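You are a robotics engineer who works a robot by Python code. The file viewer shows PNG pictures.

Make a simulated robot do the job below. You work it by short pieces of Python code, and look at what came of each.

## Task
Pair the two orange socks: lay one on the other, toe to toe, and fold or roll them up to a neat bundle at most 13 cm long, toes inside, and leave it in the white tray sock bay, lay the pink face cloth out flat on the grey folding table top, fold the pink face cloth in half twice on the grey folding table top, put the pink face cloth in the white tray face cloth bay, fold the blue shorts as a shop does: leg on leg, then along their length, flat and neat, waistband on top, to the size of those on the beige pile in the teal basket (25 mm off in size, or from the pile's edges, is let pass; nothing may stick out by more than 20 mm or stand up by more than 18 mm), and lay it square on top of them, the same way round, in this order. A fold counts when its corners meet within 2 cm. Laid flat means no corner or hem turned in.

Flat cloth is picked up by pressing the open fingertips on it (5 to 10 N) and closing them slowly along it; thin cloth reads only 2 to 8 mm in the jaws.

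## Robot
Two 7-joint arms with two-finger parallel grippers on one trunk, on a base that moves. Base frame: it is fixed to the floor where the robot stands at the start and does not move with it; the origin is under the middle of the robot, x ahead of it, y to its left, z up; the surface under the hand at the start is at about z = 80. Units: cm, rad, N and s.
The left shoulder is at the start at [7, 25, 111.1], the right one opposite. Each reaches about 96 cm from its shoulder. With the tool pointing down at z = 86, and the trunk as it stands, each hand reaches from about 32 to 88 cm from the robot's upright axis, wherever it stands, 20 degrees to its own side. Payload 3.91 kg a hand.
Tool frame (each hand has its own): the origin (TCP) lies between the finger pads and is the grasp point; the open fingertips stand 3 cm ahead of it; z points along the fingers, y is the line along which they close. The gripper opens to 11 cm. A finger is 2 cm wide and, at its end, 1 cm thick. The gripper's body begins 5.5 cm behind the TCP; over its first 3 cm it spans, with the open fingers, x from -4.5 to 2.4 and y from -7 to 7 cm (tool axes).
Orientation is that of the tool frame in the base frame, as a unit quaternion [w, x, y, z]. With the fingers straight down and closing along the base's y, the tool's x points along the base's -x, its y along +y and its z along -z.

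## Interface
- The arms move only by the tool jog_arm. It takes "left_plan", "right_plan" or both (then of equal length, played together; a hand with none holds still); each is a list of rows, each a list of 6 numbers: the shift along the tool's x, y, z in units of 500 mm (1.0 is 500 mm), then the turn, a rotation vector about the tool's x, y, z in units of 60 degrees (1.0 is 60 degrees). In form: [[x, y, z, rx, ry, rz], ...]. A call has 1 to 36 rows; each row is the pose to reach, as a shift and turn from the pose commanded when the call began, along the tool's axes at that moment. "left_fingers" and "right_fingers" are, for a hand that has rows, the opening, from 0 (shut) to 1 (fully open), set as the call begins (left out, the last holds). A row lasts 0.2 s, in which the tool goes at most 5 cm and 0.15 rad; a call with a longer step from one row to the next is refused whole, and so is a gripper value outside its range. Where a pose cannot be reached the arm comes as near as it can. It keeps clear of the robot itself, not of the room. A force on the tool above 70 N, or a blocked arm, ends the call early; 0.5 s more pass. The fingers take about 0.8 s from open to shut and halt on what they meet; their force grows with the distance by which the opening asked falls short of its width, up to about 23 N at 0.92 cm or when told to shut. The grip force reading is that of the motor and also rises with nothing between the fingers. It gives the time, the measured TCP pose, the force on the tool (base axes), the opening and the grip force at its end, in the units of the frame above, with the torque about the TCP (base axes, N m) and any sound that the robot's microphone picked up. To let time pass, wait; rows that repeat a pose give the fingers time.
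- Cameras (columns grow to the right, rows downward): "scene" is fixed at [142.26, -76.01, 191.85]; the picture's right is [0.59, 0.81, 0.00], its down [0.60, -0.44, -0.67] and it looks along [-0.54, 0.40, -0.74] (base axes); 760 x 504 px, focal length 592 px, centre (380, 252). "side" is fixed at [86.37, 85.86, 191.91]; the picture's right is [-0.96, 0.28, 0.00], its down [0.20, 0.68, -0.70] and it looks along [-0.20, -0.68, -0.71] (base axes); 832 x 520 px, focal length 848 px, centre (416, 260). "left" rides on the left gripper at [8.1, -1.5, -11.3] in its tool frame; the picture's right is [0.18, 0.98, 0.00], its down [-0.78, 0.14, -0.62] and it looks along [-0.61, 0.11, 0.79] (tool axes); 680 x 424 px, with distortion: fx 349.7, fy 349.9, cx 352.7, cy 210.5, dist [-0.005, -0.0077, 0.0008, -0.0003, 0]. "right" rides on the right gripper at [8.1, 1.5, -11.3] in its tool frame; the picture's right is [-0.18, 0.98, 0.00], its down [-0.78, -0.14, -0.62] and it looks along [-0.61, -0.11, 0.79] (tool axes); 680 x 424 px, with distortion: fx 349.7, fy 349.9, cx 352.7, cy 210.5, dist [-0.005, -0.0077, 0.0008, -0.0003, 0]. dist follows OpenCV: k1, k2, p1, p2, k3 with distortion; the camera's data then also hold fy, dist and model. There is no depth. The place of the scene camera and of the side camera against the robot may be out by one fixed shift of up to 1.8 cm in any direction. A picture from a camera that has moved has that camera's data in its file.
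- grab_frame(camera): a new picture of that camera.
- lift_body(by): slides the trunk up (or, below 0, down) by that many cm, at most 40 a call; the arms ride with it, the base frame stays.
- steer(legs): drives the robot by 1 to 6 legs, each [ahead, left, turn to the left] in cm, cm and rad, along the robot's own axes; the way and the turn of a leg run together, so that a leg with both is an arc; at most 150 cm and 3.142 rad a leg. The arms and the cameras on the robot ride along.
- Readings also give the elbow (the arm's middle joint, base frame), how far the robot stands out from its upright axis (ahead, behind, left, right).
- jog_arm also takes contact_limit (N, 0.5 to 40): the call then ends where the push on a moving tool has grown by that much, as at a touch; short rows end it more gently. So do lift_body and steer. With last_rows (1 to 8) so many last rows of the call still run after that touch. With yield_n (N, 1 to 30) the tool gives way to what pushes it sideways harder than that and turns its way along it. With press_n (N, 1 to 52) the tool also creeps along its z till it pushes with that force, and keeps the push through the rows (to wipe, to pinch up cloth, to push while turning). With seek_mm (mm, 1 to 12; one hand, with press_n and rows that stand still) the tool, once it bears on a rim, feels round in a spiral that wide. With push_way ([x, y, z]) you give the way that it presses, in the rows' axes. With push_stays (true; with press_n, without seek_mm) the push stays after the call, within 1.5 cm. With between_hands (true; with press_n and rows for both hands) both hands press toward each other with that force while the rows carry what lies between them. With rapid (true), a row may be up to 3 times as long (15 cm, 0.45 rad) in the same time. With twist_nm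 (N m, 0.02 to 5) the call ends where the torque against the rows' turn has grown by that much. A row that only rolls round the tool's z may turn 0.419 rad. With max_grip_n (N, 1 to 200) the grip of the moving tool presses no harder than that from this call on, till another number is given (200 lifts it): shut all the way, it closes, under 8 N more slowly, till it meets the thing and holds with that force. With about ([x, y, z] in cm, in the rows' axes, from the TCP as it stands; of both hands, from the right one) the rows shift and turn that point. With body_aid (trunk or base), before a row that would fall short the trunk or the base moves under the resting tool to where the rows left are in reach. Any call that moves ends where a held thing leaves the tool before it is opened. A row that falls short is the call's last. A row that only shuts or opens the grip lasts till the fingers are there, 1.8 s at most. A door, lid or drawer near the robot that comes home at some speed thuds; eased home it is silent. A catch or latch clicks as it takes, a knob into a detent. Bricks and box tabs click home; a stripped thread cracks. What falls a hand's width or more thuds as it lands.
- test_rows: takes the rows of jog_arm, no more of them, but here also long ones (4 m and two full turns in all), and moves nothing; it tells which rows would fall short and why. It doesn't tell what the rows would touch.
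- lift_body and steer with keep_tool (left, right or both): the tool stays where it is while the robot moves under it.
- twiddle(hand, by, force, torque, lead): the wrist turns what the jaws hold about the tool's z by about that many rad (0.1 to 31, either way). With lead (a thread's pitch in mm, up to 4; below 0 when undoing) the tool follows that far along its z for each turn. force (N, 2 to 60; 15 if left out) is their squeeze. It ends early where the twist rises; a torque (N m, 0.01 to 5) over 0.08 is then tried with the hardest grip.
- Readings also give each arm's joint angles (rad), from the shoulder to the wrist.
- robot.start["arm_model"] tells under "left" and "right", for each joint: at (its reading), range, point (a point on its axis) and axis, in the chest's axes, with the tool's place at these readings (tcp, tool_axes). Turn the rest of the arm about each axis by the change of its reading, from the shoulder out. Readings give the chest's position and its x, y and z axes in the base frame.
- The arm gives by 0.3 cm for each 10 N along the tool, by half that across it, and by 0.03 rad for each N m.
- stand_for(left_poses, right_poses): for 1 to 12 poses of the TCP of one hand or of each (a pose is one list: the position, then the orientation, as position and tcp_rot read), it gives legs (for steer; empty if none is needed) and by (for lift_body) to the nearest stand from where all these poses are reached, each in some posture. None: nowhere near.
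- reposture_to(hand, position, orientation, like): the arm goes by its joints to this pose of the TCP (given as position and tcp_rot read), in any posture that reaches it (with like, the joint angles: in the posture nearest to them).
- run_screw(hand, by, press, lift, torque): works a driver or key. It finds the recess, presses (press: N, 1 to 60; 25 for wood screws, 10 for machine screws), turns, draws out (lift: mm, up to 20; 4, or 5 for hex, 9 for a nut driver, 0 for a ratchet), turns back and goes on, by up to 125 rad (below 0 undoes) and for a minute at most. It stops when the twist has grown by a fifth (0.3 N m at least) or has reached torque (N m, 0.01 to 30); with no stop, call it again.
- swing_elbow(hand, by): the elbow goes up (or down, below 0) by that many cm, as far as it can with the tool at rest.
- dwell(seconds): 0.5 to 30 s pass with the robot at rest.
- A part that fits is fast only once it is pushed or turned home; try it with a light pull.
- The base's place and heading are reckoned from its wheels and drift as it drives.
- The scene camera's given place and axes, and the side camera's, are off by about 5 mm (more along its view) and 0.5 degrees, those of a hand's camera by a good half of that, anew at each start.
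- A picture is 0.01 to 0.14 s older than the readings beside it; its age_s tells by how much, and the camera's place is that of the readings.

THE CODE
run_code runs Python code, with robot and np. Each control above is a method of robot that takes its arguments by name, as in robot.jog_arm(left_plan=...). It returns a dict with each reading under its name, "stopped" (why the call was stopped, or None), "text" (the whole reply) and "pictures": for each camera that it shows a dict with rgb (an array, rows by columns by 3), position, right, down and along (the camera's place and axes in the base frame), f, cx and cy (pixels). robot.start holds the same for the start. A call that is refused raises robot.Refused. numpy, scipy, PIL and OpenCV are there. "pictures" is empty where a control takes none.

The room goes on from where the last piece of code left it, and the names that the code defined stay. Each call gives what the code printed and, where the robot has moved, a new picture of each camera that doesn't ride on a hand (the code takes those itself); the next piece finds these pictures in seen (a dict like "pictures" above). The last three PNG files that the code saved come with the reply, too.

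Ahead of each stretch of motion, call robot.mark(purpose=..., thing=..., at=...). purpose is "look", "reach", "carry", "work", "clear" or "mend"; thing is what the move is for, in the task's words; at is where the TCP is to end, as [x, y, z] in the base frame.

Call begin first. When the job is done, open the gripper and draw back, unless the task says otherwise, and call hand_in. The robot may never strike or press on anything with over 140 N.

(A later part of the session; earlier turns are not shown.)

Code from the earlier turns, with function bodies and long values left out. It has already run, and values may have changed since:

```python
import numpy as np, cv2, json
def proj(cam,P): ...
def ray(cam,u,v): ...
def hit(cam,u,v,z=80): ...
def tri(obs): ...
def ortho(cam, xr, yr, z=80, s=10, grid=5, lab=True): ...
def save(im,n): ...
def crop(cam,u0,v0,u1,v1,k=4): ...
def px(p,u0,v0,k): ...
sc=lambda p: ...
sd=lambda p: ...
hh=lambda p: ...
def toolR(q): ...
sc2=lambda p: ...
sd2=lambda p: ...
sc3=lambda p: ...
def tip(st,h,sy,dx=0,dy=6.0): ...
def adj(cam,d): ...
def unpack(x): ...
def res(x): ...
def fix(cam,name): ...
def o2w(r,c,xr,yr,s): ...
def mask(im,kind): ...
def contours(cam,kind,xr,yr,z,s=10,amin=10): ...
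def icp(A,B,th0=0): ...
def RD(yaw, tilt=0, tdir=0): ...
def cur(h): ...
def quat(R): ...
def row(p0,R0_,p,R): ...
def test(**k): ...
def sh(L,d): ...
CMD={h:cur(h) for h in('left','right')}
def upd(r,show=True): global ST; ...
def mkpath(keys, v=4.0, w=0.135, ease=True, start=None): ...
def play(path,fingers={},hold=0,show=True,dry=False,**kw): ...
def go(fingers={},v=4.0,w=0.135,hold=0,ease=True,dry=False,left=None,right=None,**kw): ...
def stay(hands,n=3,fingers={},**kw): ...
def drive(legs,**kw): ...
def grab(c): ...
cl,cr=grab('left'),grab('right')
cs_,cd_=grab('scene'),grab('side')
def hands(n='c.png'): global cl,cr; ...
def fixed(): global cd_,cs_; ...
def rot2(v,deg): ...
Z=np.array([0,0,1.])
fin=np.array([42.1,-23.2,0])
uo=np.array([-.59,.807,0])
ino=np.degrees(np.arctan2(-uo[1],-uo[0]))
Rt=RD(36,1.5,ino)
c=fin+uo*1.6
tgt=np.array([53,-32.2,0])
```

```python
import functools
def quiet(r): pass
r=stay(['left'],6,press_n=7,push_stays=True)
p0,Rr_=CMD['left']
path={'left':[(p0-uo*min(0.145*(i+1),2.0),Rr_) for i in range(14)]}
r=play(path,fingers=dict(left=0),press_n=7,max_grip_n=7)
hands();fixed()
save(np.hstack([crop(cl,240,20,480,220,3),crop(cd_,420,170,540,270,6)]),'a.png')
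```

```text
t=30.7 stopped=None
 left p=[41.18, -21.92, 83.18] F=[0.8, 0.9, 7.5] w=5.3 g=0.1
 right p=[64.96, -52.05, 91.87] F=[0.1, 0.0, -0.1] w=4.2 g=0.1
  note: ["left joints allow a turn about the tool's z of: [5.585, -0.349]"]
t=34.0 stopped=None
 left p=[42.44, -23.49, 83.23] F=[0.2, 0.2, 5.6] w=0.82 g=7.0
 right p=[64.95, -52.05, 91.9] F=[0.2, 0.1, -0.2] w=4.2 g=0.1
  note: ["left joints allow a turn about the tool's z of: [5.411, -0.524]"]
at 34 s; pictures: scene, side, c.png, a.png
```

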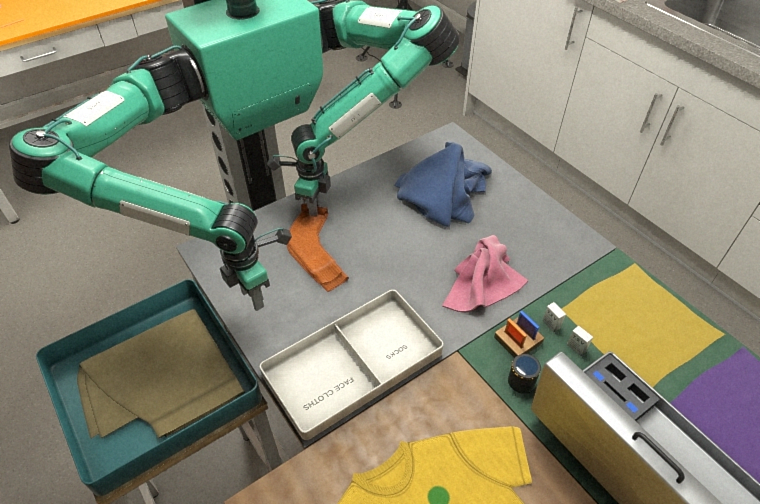

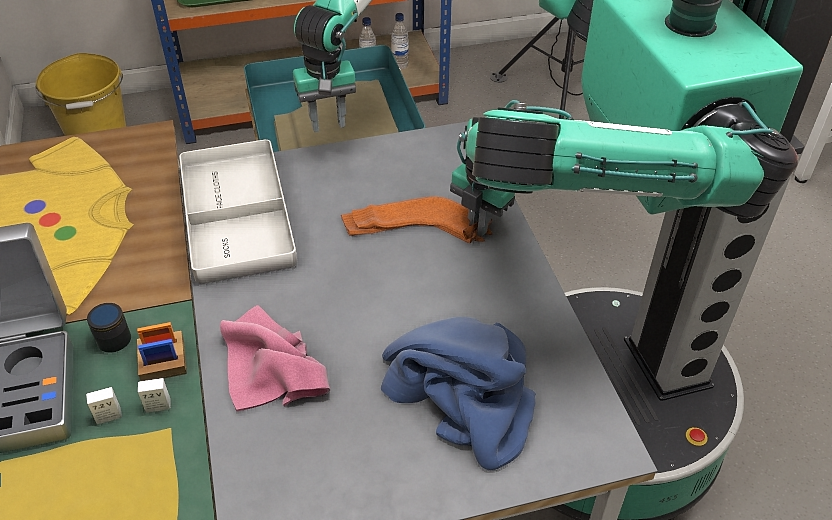

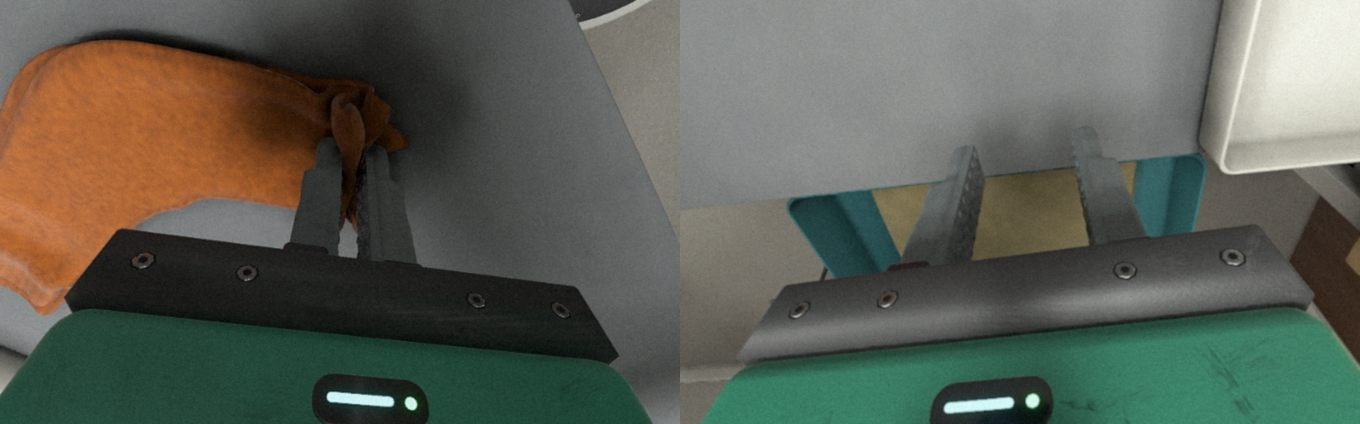

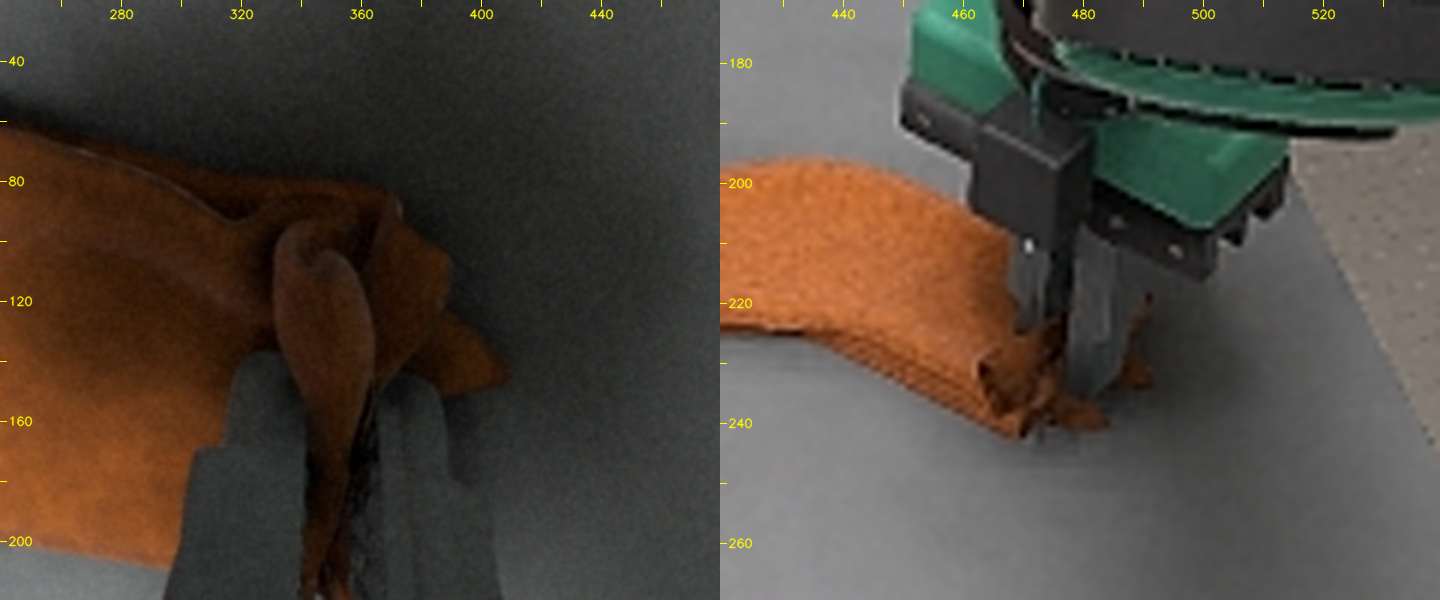

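```python
robot.mark(purpose='work',thing='fold the socks\' toes over the heel',at=[53,-32.3,84.5])
p0=CMD['left'][0].copy()
go(left=[((43.2,-24.4,86.4),RD(38)),((45,-26.2,88.8),RD(42)),((47.6,-28.6,89.8),RD(47))],fingers=dict(left=0),max_grip_n=200,v=1.8)
hands();fixed()
save(np.hstack([crop(cs_,260,160,370,300,5),crop(cd_,340,120,520,260,5)]),'a.png')
```

```text
t=36.1 stopped=None
 left p=[47.5, -28.65, 89.75] F=[-0.2, -0.2, -0.1] w=0.8 g=5.8
 right p=[64.97, -52.06, 91.89] F=[0.3, 0.5, -0.2] w=4.2 g=0.0
  note: ["left joints allow a turn about the tool's z of: [5.411, -0.524]"]
at 36 s; pictures: scene, side, c.png, a.png
```

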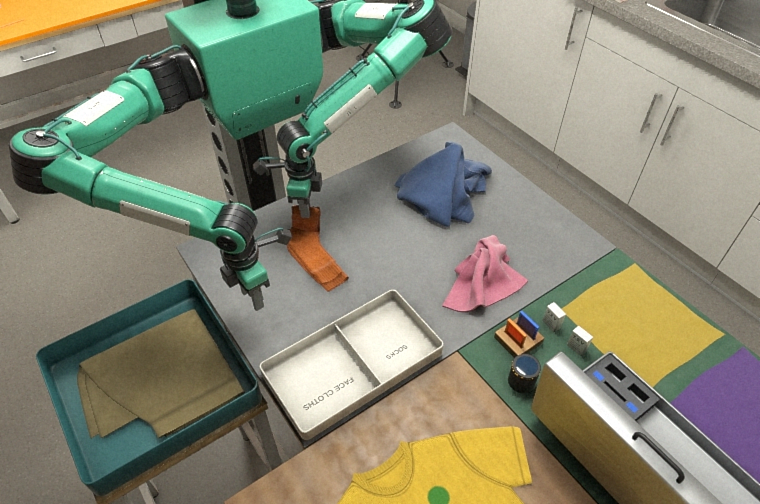

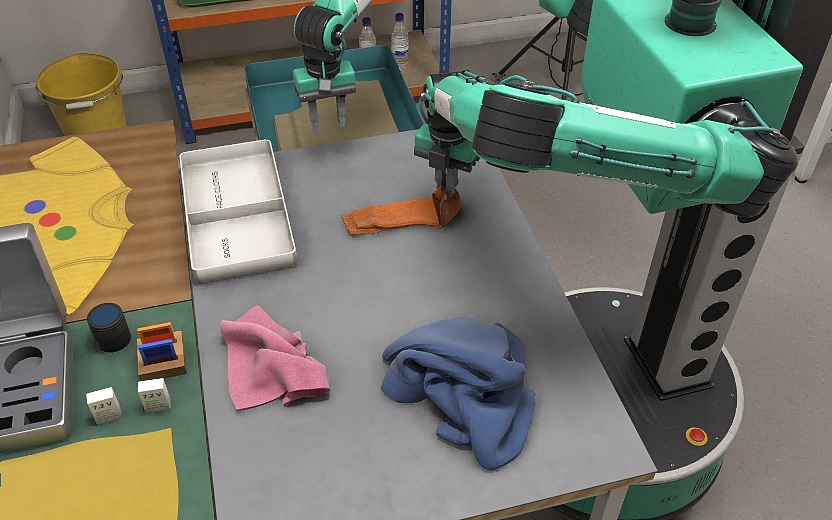

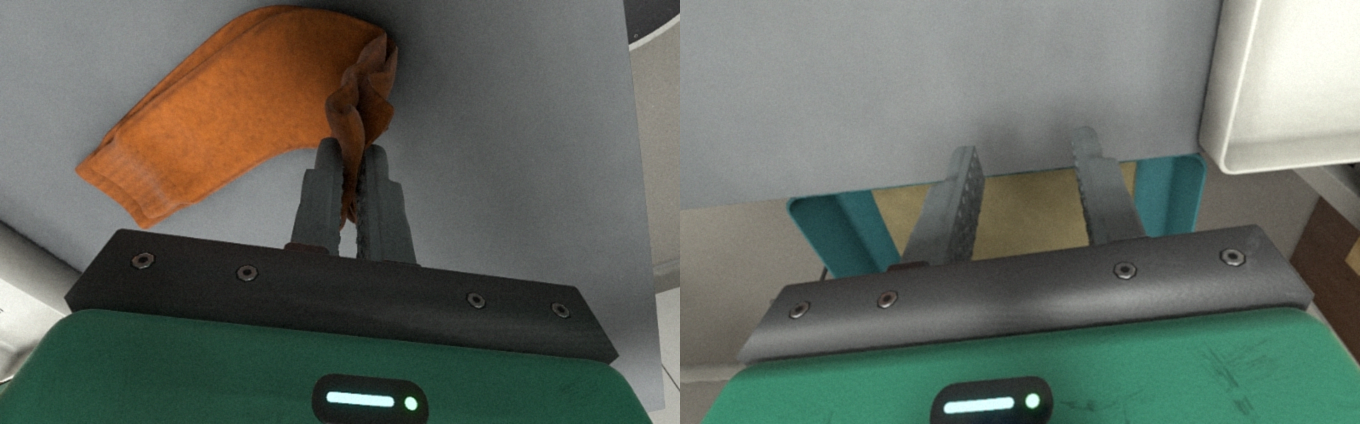

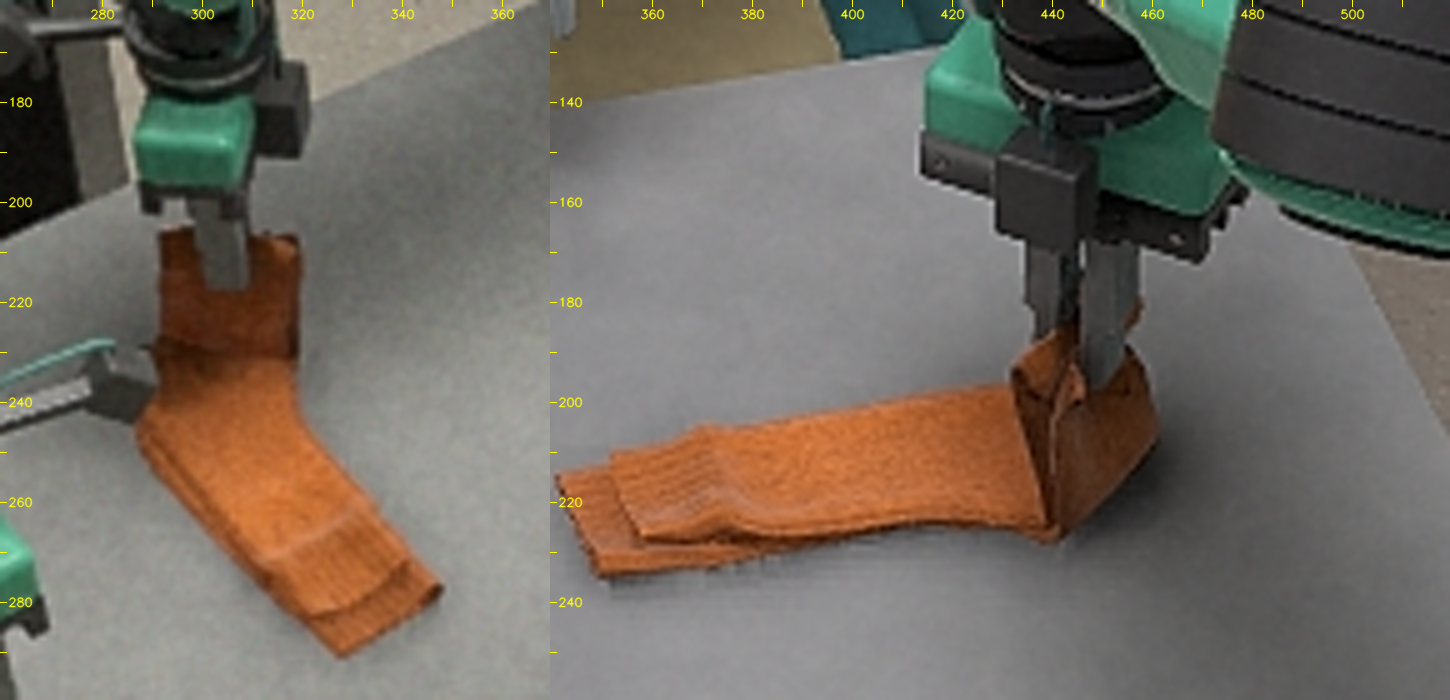

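```python
go(left=[((50.6,-30.9,88.6),RD(53)),((52.7,-32.0,86.3),RD(58)),((53.2,-32.2,84.6),RD(60))],v=1.8)
hands();fixed()
save(np.hstack([ortho(cs_,(38,70),(-42,-20),z=80.8,s=22,grid=2),ortho(cd_,(38,70),(-42,-20),z=80.8,s=22,grid=2),ortho(cl,(38,70),(-42,-20),z=80.8,s=22,grid=2)]),'a.png')
```

```text
t=37.8 stopped=None
 left p=[53.17, -32.26, 84.51] F=[0.1, 0.1, 0.3] w=0.8 g=5.9
 right p=[64.97, -52.05, 91.89] F=[0.3, 0.4, -0.2] w=4.2 g=0.0
  note: ["left joints allow a turn about the tool's z of: [5.585, -0.698]"]
at 39 s; pictures: scene, side, c.png, a.png
```

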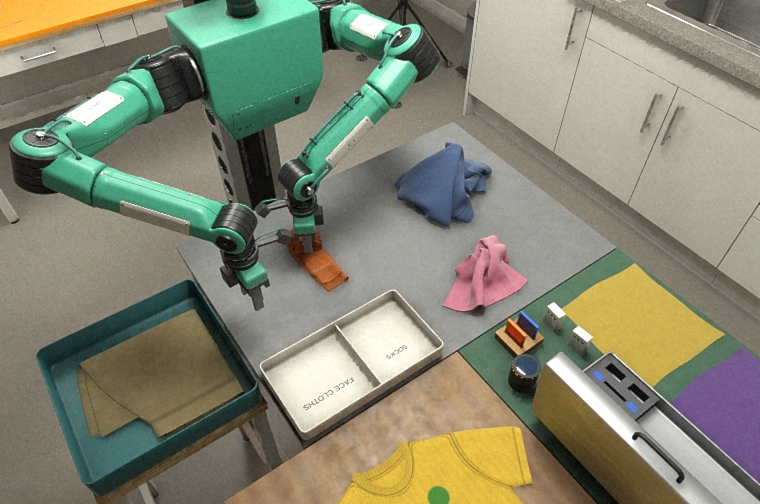

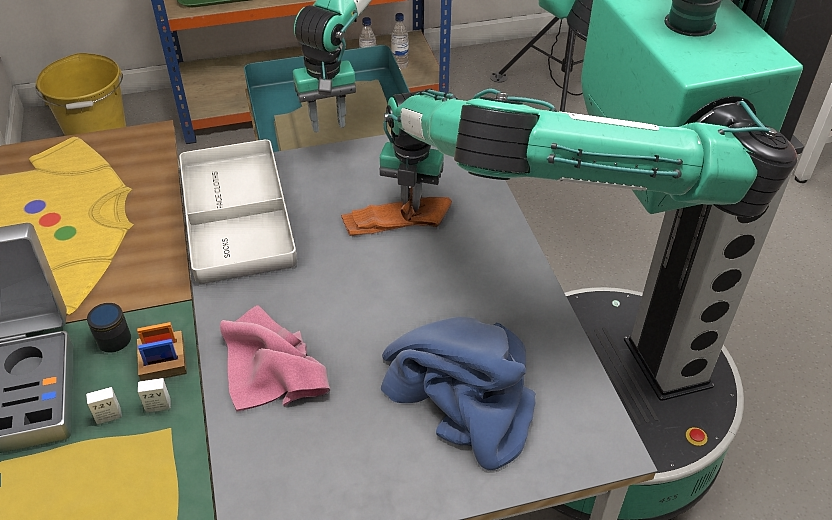

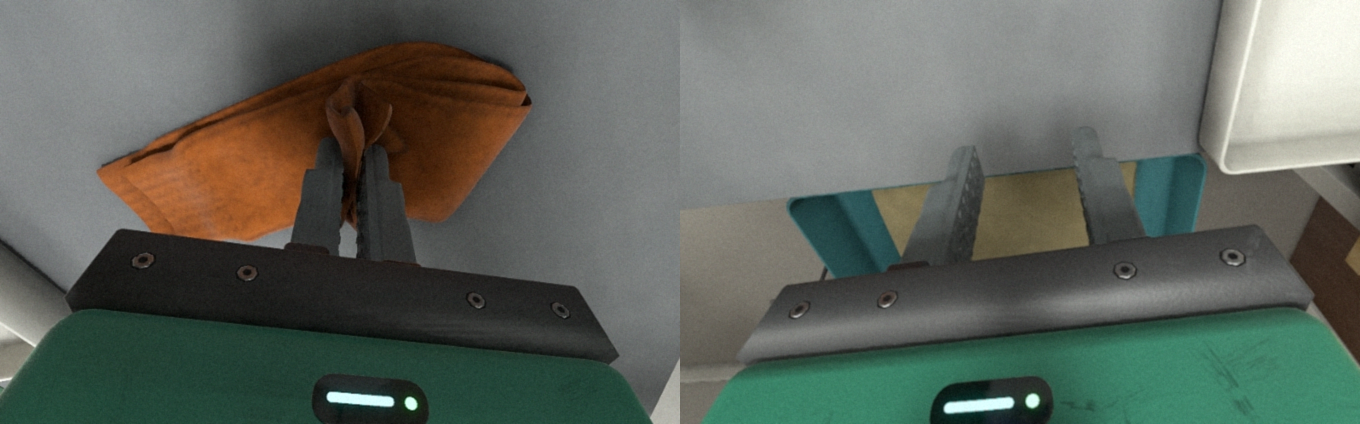

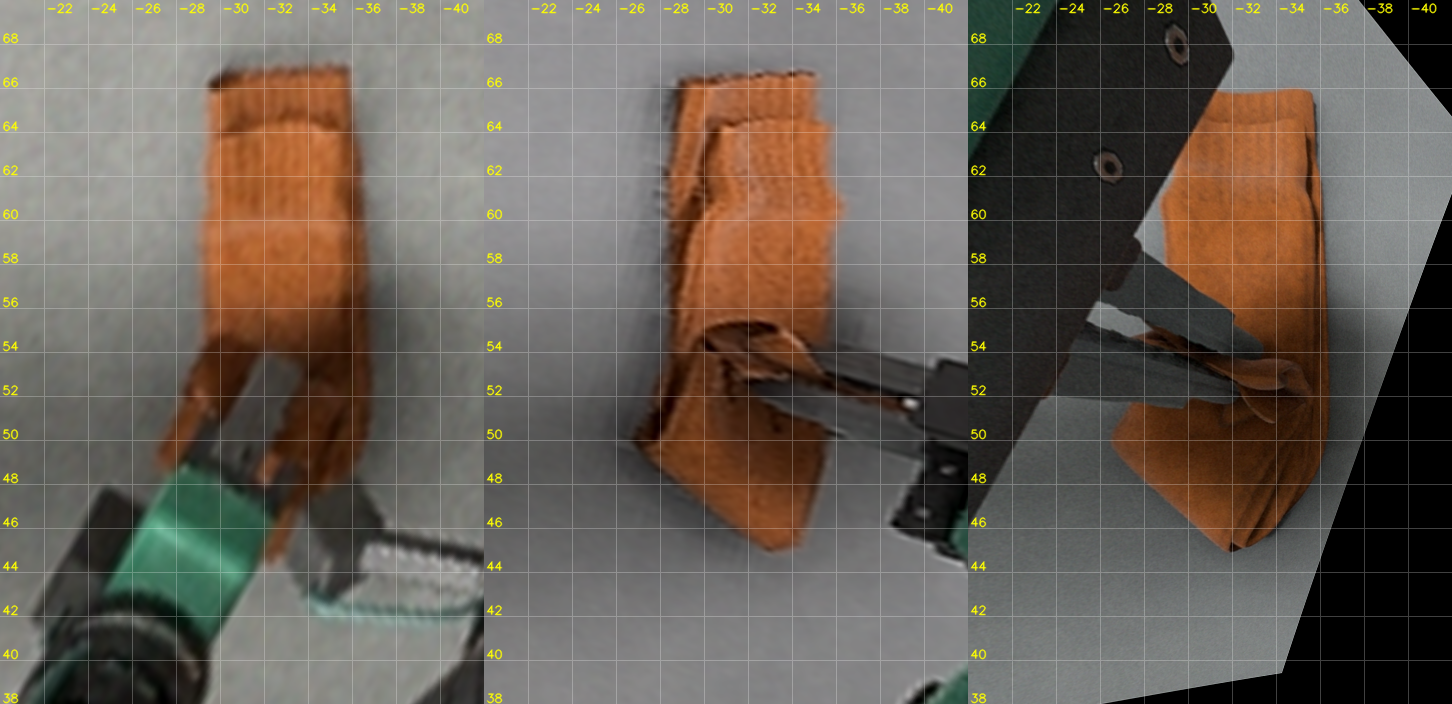

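```python
robot.mark(purpose='clear',thing='sock toes',at=[66,-5,100])
p0,R_=CMD['left']
play({'left':[(p0+Z*z,R_) for z in(0.05,0.5,2,4.5)]},fingers=dict(left=2.6))
robot.mark(purpose='reach',thing='cuffs of both orange socks',at=[63.5,-32.4,85.5])
go(left=[((56,-22,96),RD(45)),((64,-8,100),RD(20)),((68,-3,100),RD(10))],right=[((65,-49,92),RD(-88)),((63.8,-35,88.5),RD(-88)),((63.4,-32.4,85.5),RD(-88))],fingers=dict(right=3.6),v=4)
hands();fixed()
save(np.hstack([ortho(cs_,(38,70),(-42,-20),z=80.8,s=22,grid=2),ortho(cd_,(38,70),(-42,-20),z=80.8,s=22,grid=2),ortho(cr,(38,70),(-42,-20),z=80.6,s=22,grid=2)]),'a.png')
```

```text
t=40.6 stopped=None
 left p=[53.08, -32.2, 88.99] F=[0.2, 0.1, -0.2] w=2.6 g=0.0
 right p=[64.93, -52.06, 91.87] F=[0.4, -0.1, -0.3] w=4.2 g=0.1
  note: ["left joints allow a turn about the tool's z of: [5.585, -0.698]"]
t=44.0 stopped=None
 left p=[67.95, -3.02, 99.85] F=[-0.2, -0.1, -0.1] w=2.6 g=0.0
 right p=[63.4, -32.43, 85.37] F=[-0.1, -0.5, -0.2] w=3.6 g=0.1
  note: ["left joints allow a turn about the tool's z of: [4.014, -2.094]", "right joints allow a turn about the tool's z of: [3.665, -2.443]"]
at 44 s; pictures: scene, side, c.png, a.png
```

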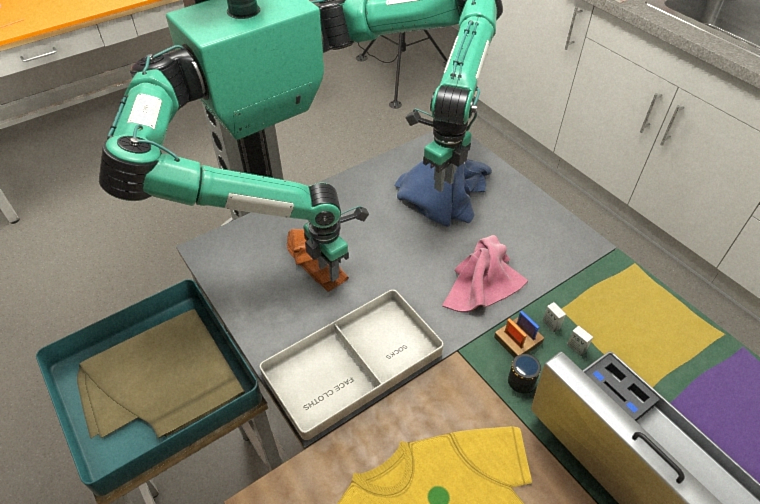

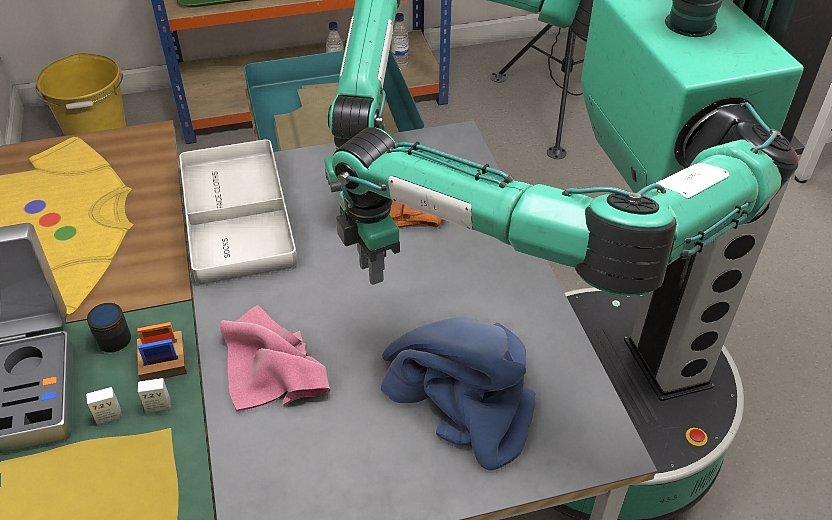

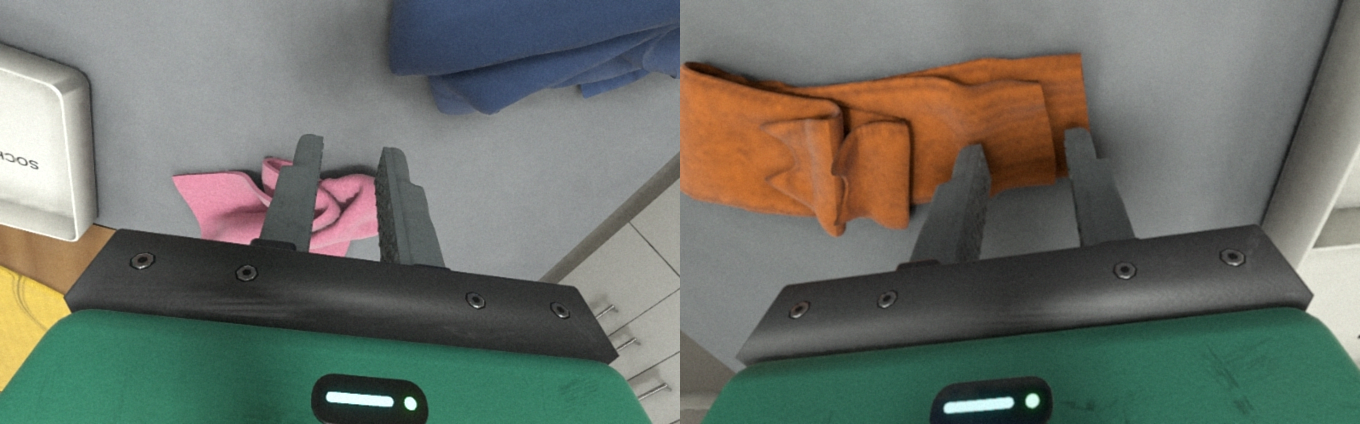

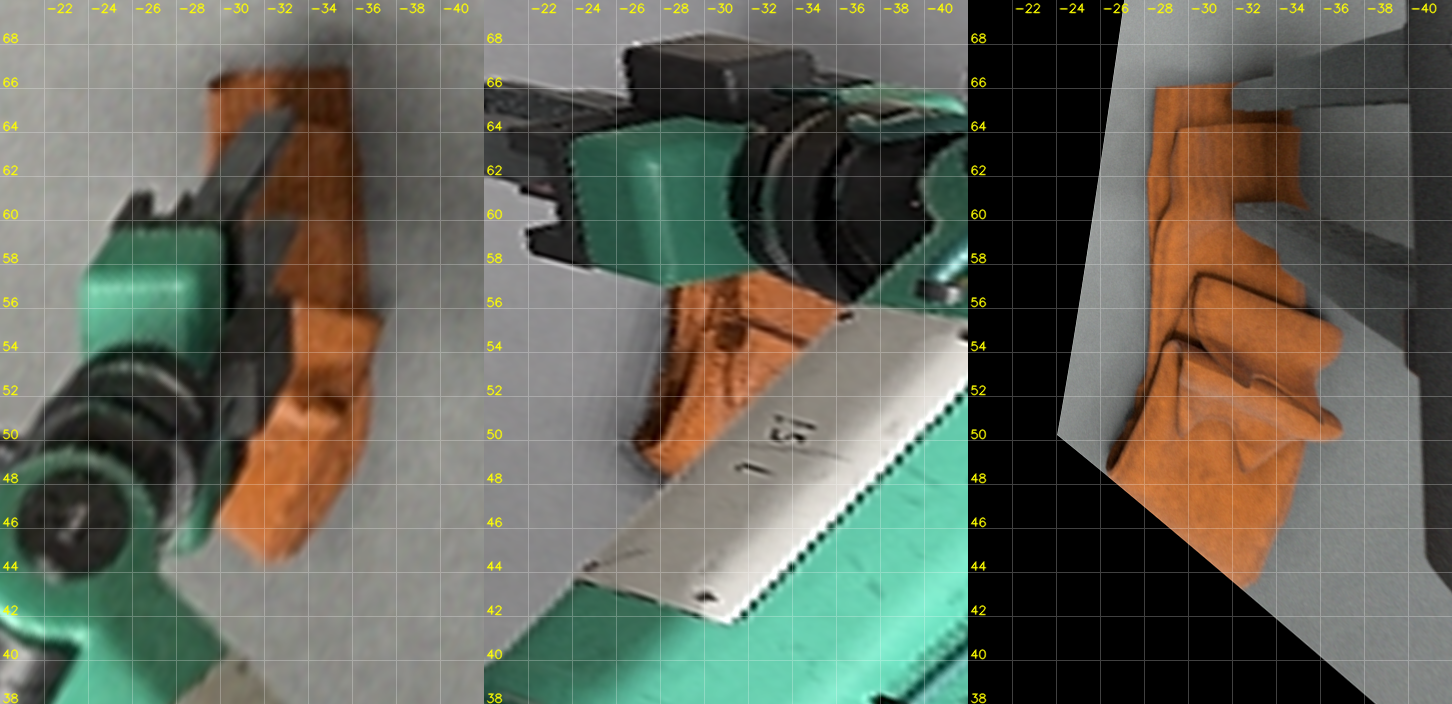

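```python
def T(tip,R): return (np.array(tip,float)-3*R[:,2],R)
Rc=RD(-88,1.5,180)
go(right=[((63.85,-32.3,83.9),Rc)],v=1.2)
r=stay(['right'],5,press_n=7,push_stays=True)
p0,R_=CMD['right']
r=play({'right':[(p0+np.array([-1,0,0])*min(0.145*(i+1),1.4),R_) for i in range(10)]},fingers=dict(right=0),press_n=7,max_grip_n=7)
hands()
save(crop(cr,150,20,480,240,4),'a.png')
```

```text
t=45.3 stopped=None
 left p=[67.96, -2.99, 99.83] F=[0.2, 0.1, -0.1] w=2.6 g=0.0
 right p=[63.78, -32.34, 83.8] F=[0.0, 0.4, 0.0] w=3.6 g=0.1
  note: ["right joints allow a turn about the tool's z of: [3.665, -2.443]"]
t=46.4 stopped=None
 left p=[67.91, -3.01, 99.85] F=[0.0, 0.0, 0.1] w=2.6 g=0.1
 right p=[63.83, -32.32, 83.42] F=[0.0, -1.2, 7.9] w=3.6 g=0.6
  note: ["right joints allow a turn about the tool's z of: [3.665, -2.443]"]
t=48.8 stopped=None
 left p=[67.92, -3.01, 99.86] F=[-0.1, -0.2, -0.2] w=2.6 g=0.0
 right p=[62.48, -32.29, 83.44] F=[0.8, 0.4, 5.4] w=0.62 g=6.2
  note: ["right joints allow a turn about the tool's z of: [3.665, -2.443]"]
at 49 s; pictures: scene, side, c.png, a.png
```

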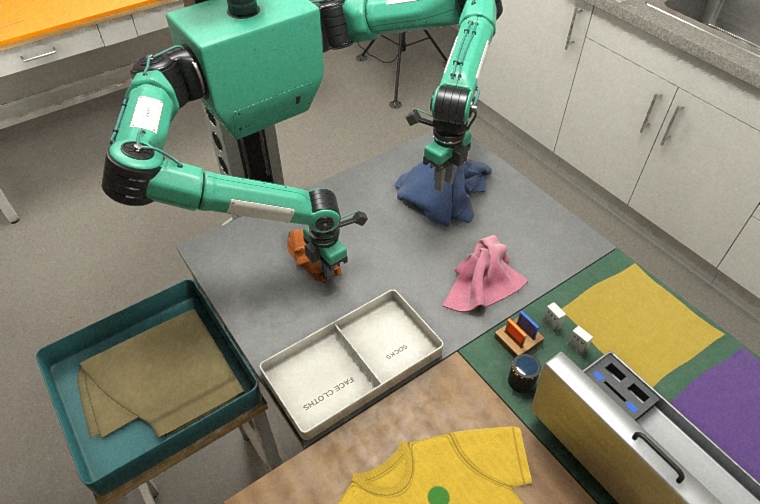

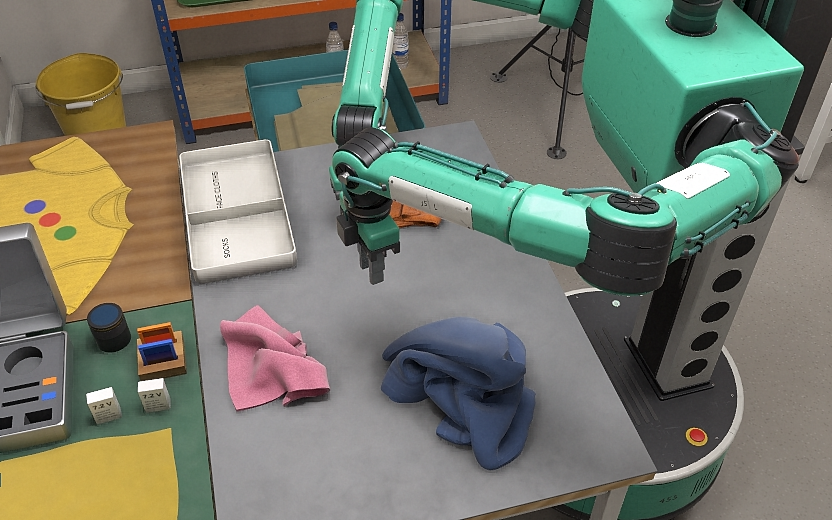

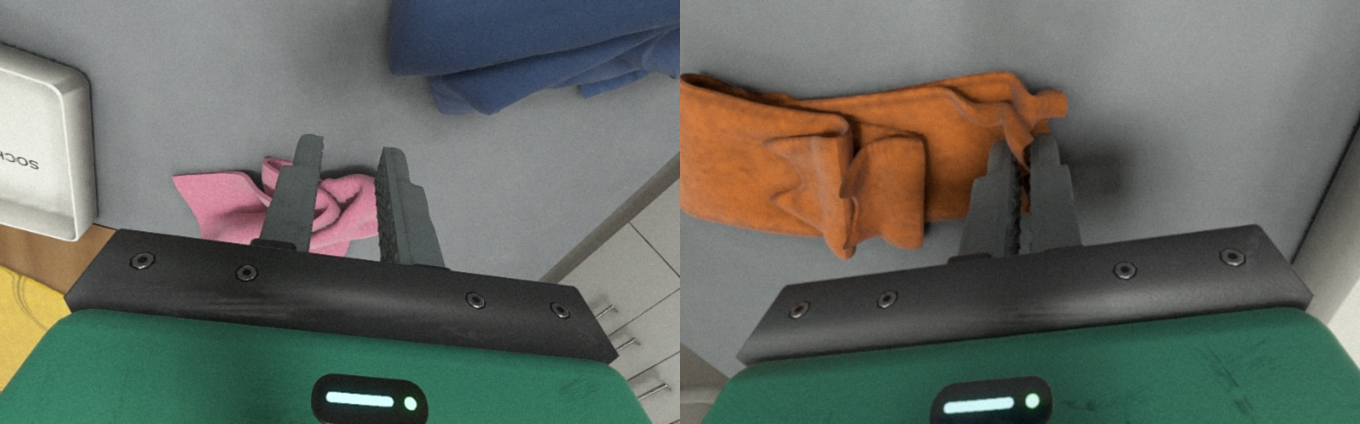

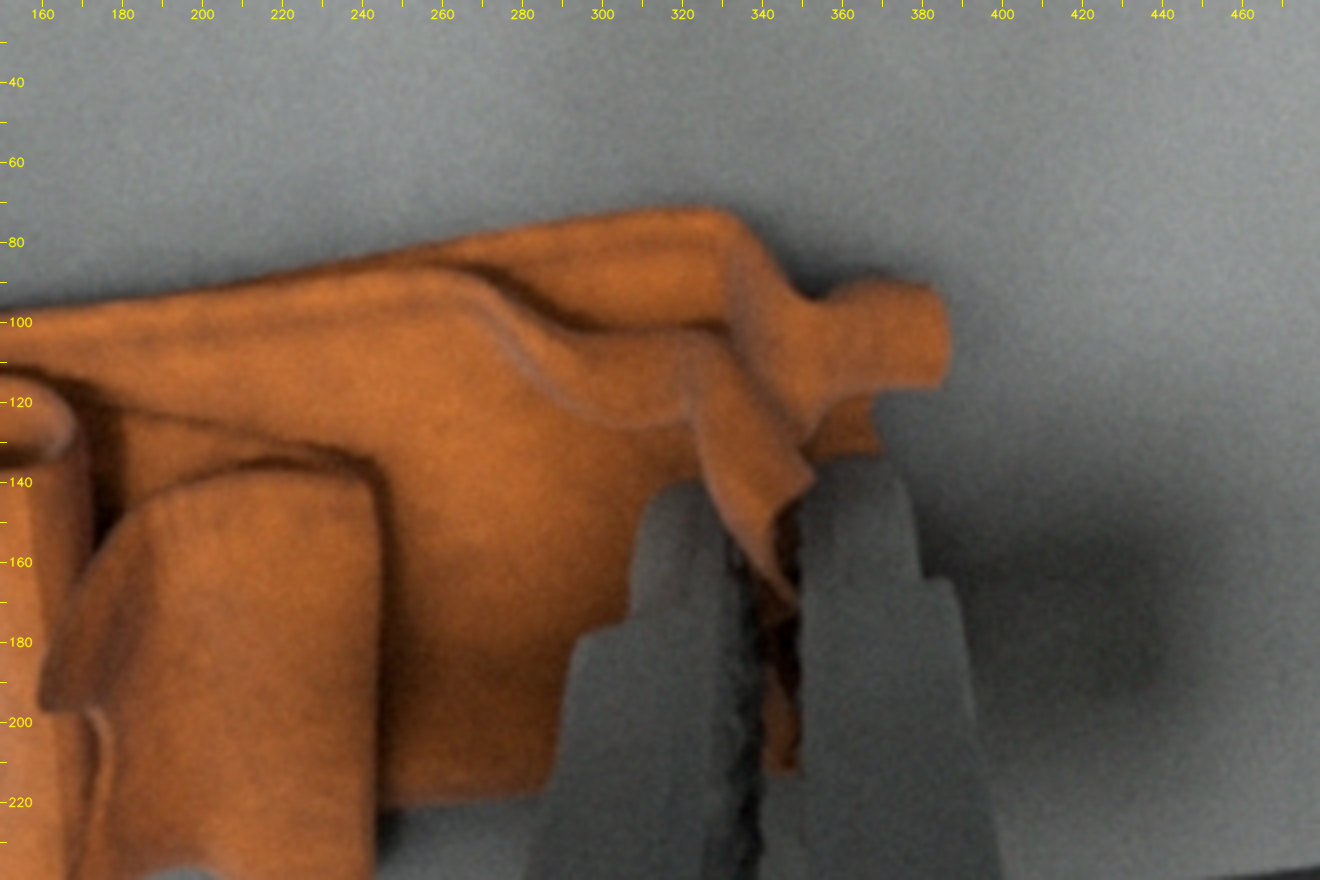

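```python
robot.mark(purpose='work',thing='fold the socks\' cuffs over the toes',at=[48.2,-31.7,85])
K=[T((61.3,-32.3,83.6),RD(-88,3,0)),T((58.5,-32.2,86.0),RD(-90,10,0)),T((55,-32.1,86.4),RD(-93,20,-3)),T((52,-31.9,85),RD(-96,29,-6)),T((49.8,-31.7,82.7),RD(-98,35,-8))]
r=go(right=K,v=1.8,dry=True)
if 'every row' in r['text']:
    go(right=K,v=1.8,fingers=dict(right=0),max_grip_n=200)
    hands();fixed()
    save(np.hstack([crop(cr,200,0,520,240,3),crop(cs_,260,190,380,310,6)]),'a.png')
```

```text
13 rows: every row is in reach
t=51.8 stopped=None
 left p=[67.94, -3.01, 99.89] F=[0.2, -0.2, -0.1] w=2.6 g=0.1
 right p=[48.06, -31.51, 85.03] F=[0.3, 0.4, 0.4] w=0.47 g=23.2
  note: ["right joints allow a turn about the tool's z of: [3.142, -4.014]"]
at 52 s; pictures: scene, side, c.png, a.png
```

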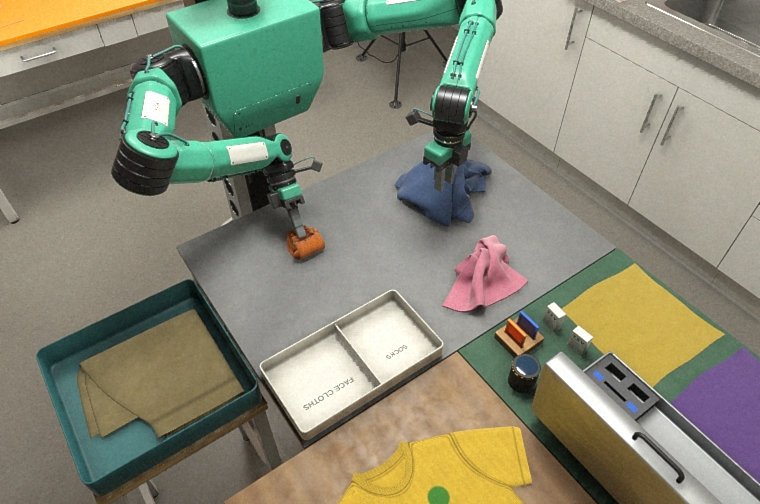

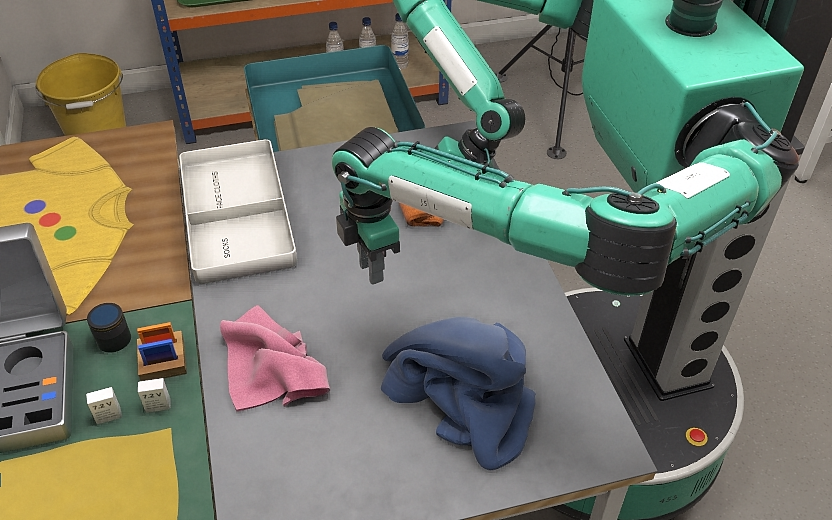

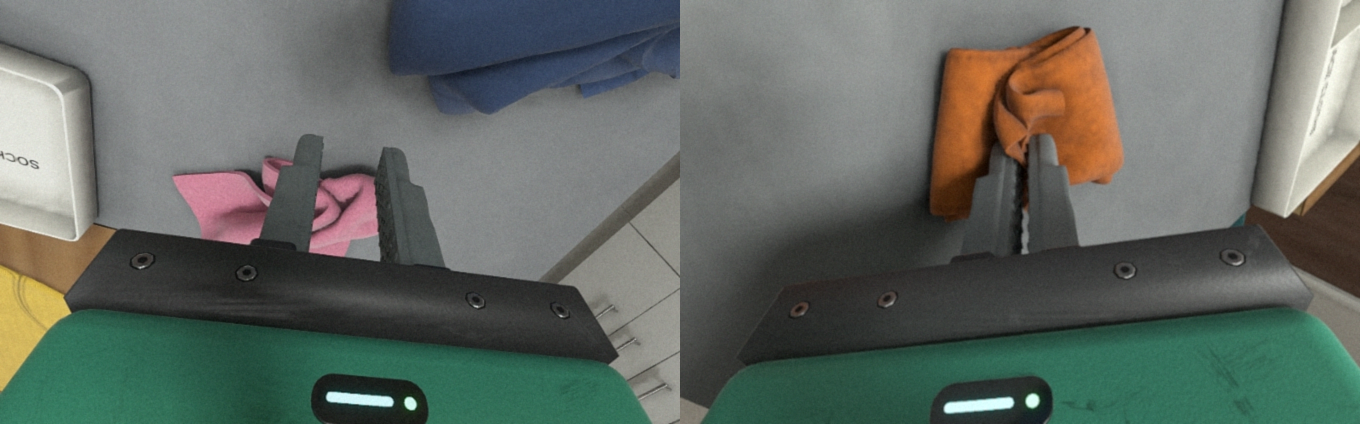

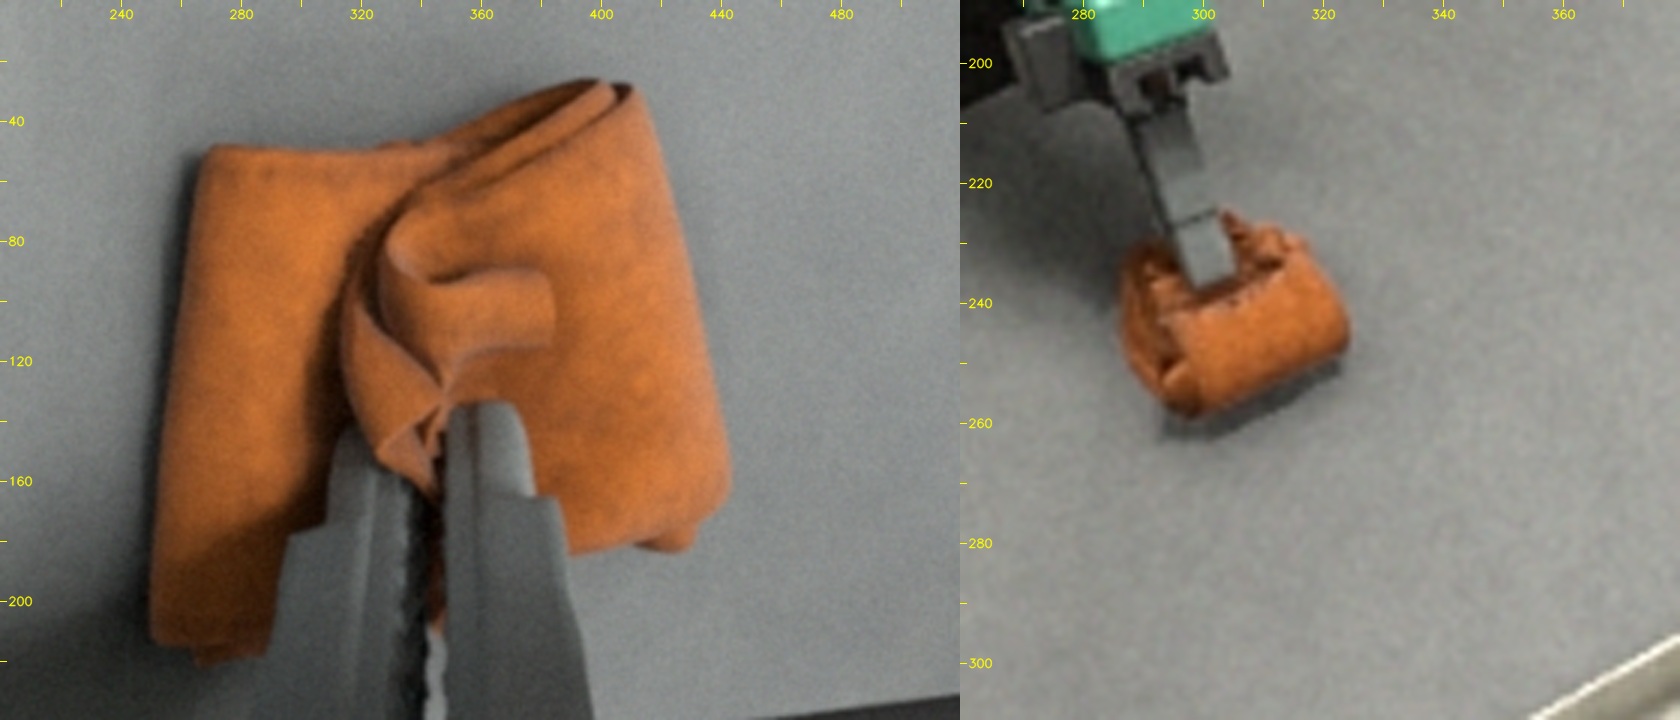

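```python
R_=CMD['right'][1]
go(right=[T((48.8,-31.4,82.3),RD(-100,40,-10))],v=1.0)
p0,R_=CMD['right']
robot.mark(purpose='clear',thing='sock cuffs',at=[46,-31,90])
d=np.array([-.98,.17,0])
play({'right':[(p0+d*a+Z*z,R_) for a,z in((0.3,0.2),(1.2,0.4),(2.6,1.0),(3.6,2.5))]},fingers=dict(right=1.8))
go(right=[((47,-31.3,90.5),RD(-100,15,-10)),((50.5,-31.8,90.5),RD(-100))],fingers=dict(right=6))
hands();fixed()
save(np.hstack([crop(cr,200,0,520,240,3),crop(cs_,260,190,380,310,6)]),'a.png')
save(np.hstack([ortho(cs_,(40,62),(-42,-20),z=81.3,s=30,grid=2),ortho(cr,(40,62),(-42,-20),z=81.3,s=30,grid=2)]),'b.png')
```

```text
t=53.5 stopped=None
 left p=[67.95, -3.0, 99.89] F=[0.1, -0.1, 0.1] w=2.6 g=0.1
 right p=[46.86, -31.12, 84.41] F=[0.0, 0.0, 0.4] w=0.47 g=22.7
  note: ["right joints allow a turn about the tool's z of: [2.967, -4.189]"]
t=54.8 stopped=None
 left p=[67.95, -2.99, 99.89] F=[0.3, -0.3, 0.0] w=2.6 g=0.0
 right p=[43.93, -30.46, 86.01] F=[0.6, 0.1, -0.6] w=1.77 g=0.1
  note: ['right hand out of reach, approached as far as the arm can: row 4 (row 4: joint 4 at its end (1 is at the shoulder); short by 1.1 cm and 0.0 rad)', "right joints allow a turn about the tool's z of: [2.443, -4.538]"]
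t=56.7 stopped=None
 left p=[67.94, -3.03, 99.89] F=[0.0, -0.1, 0.1] w=2.6 g=0.0
 right p=[50.54, -31.78, 90.54] F=[0.0, -0.1, -0.1] w=5.97 g=0.0
  note: ["right joints allow a turn about the tool's z of: [2.967, -2.967]"]
at 57 s; pictures: scene, side, c.png, a.png, b.png
```

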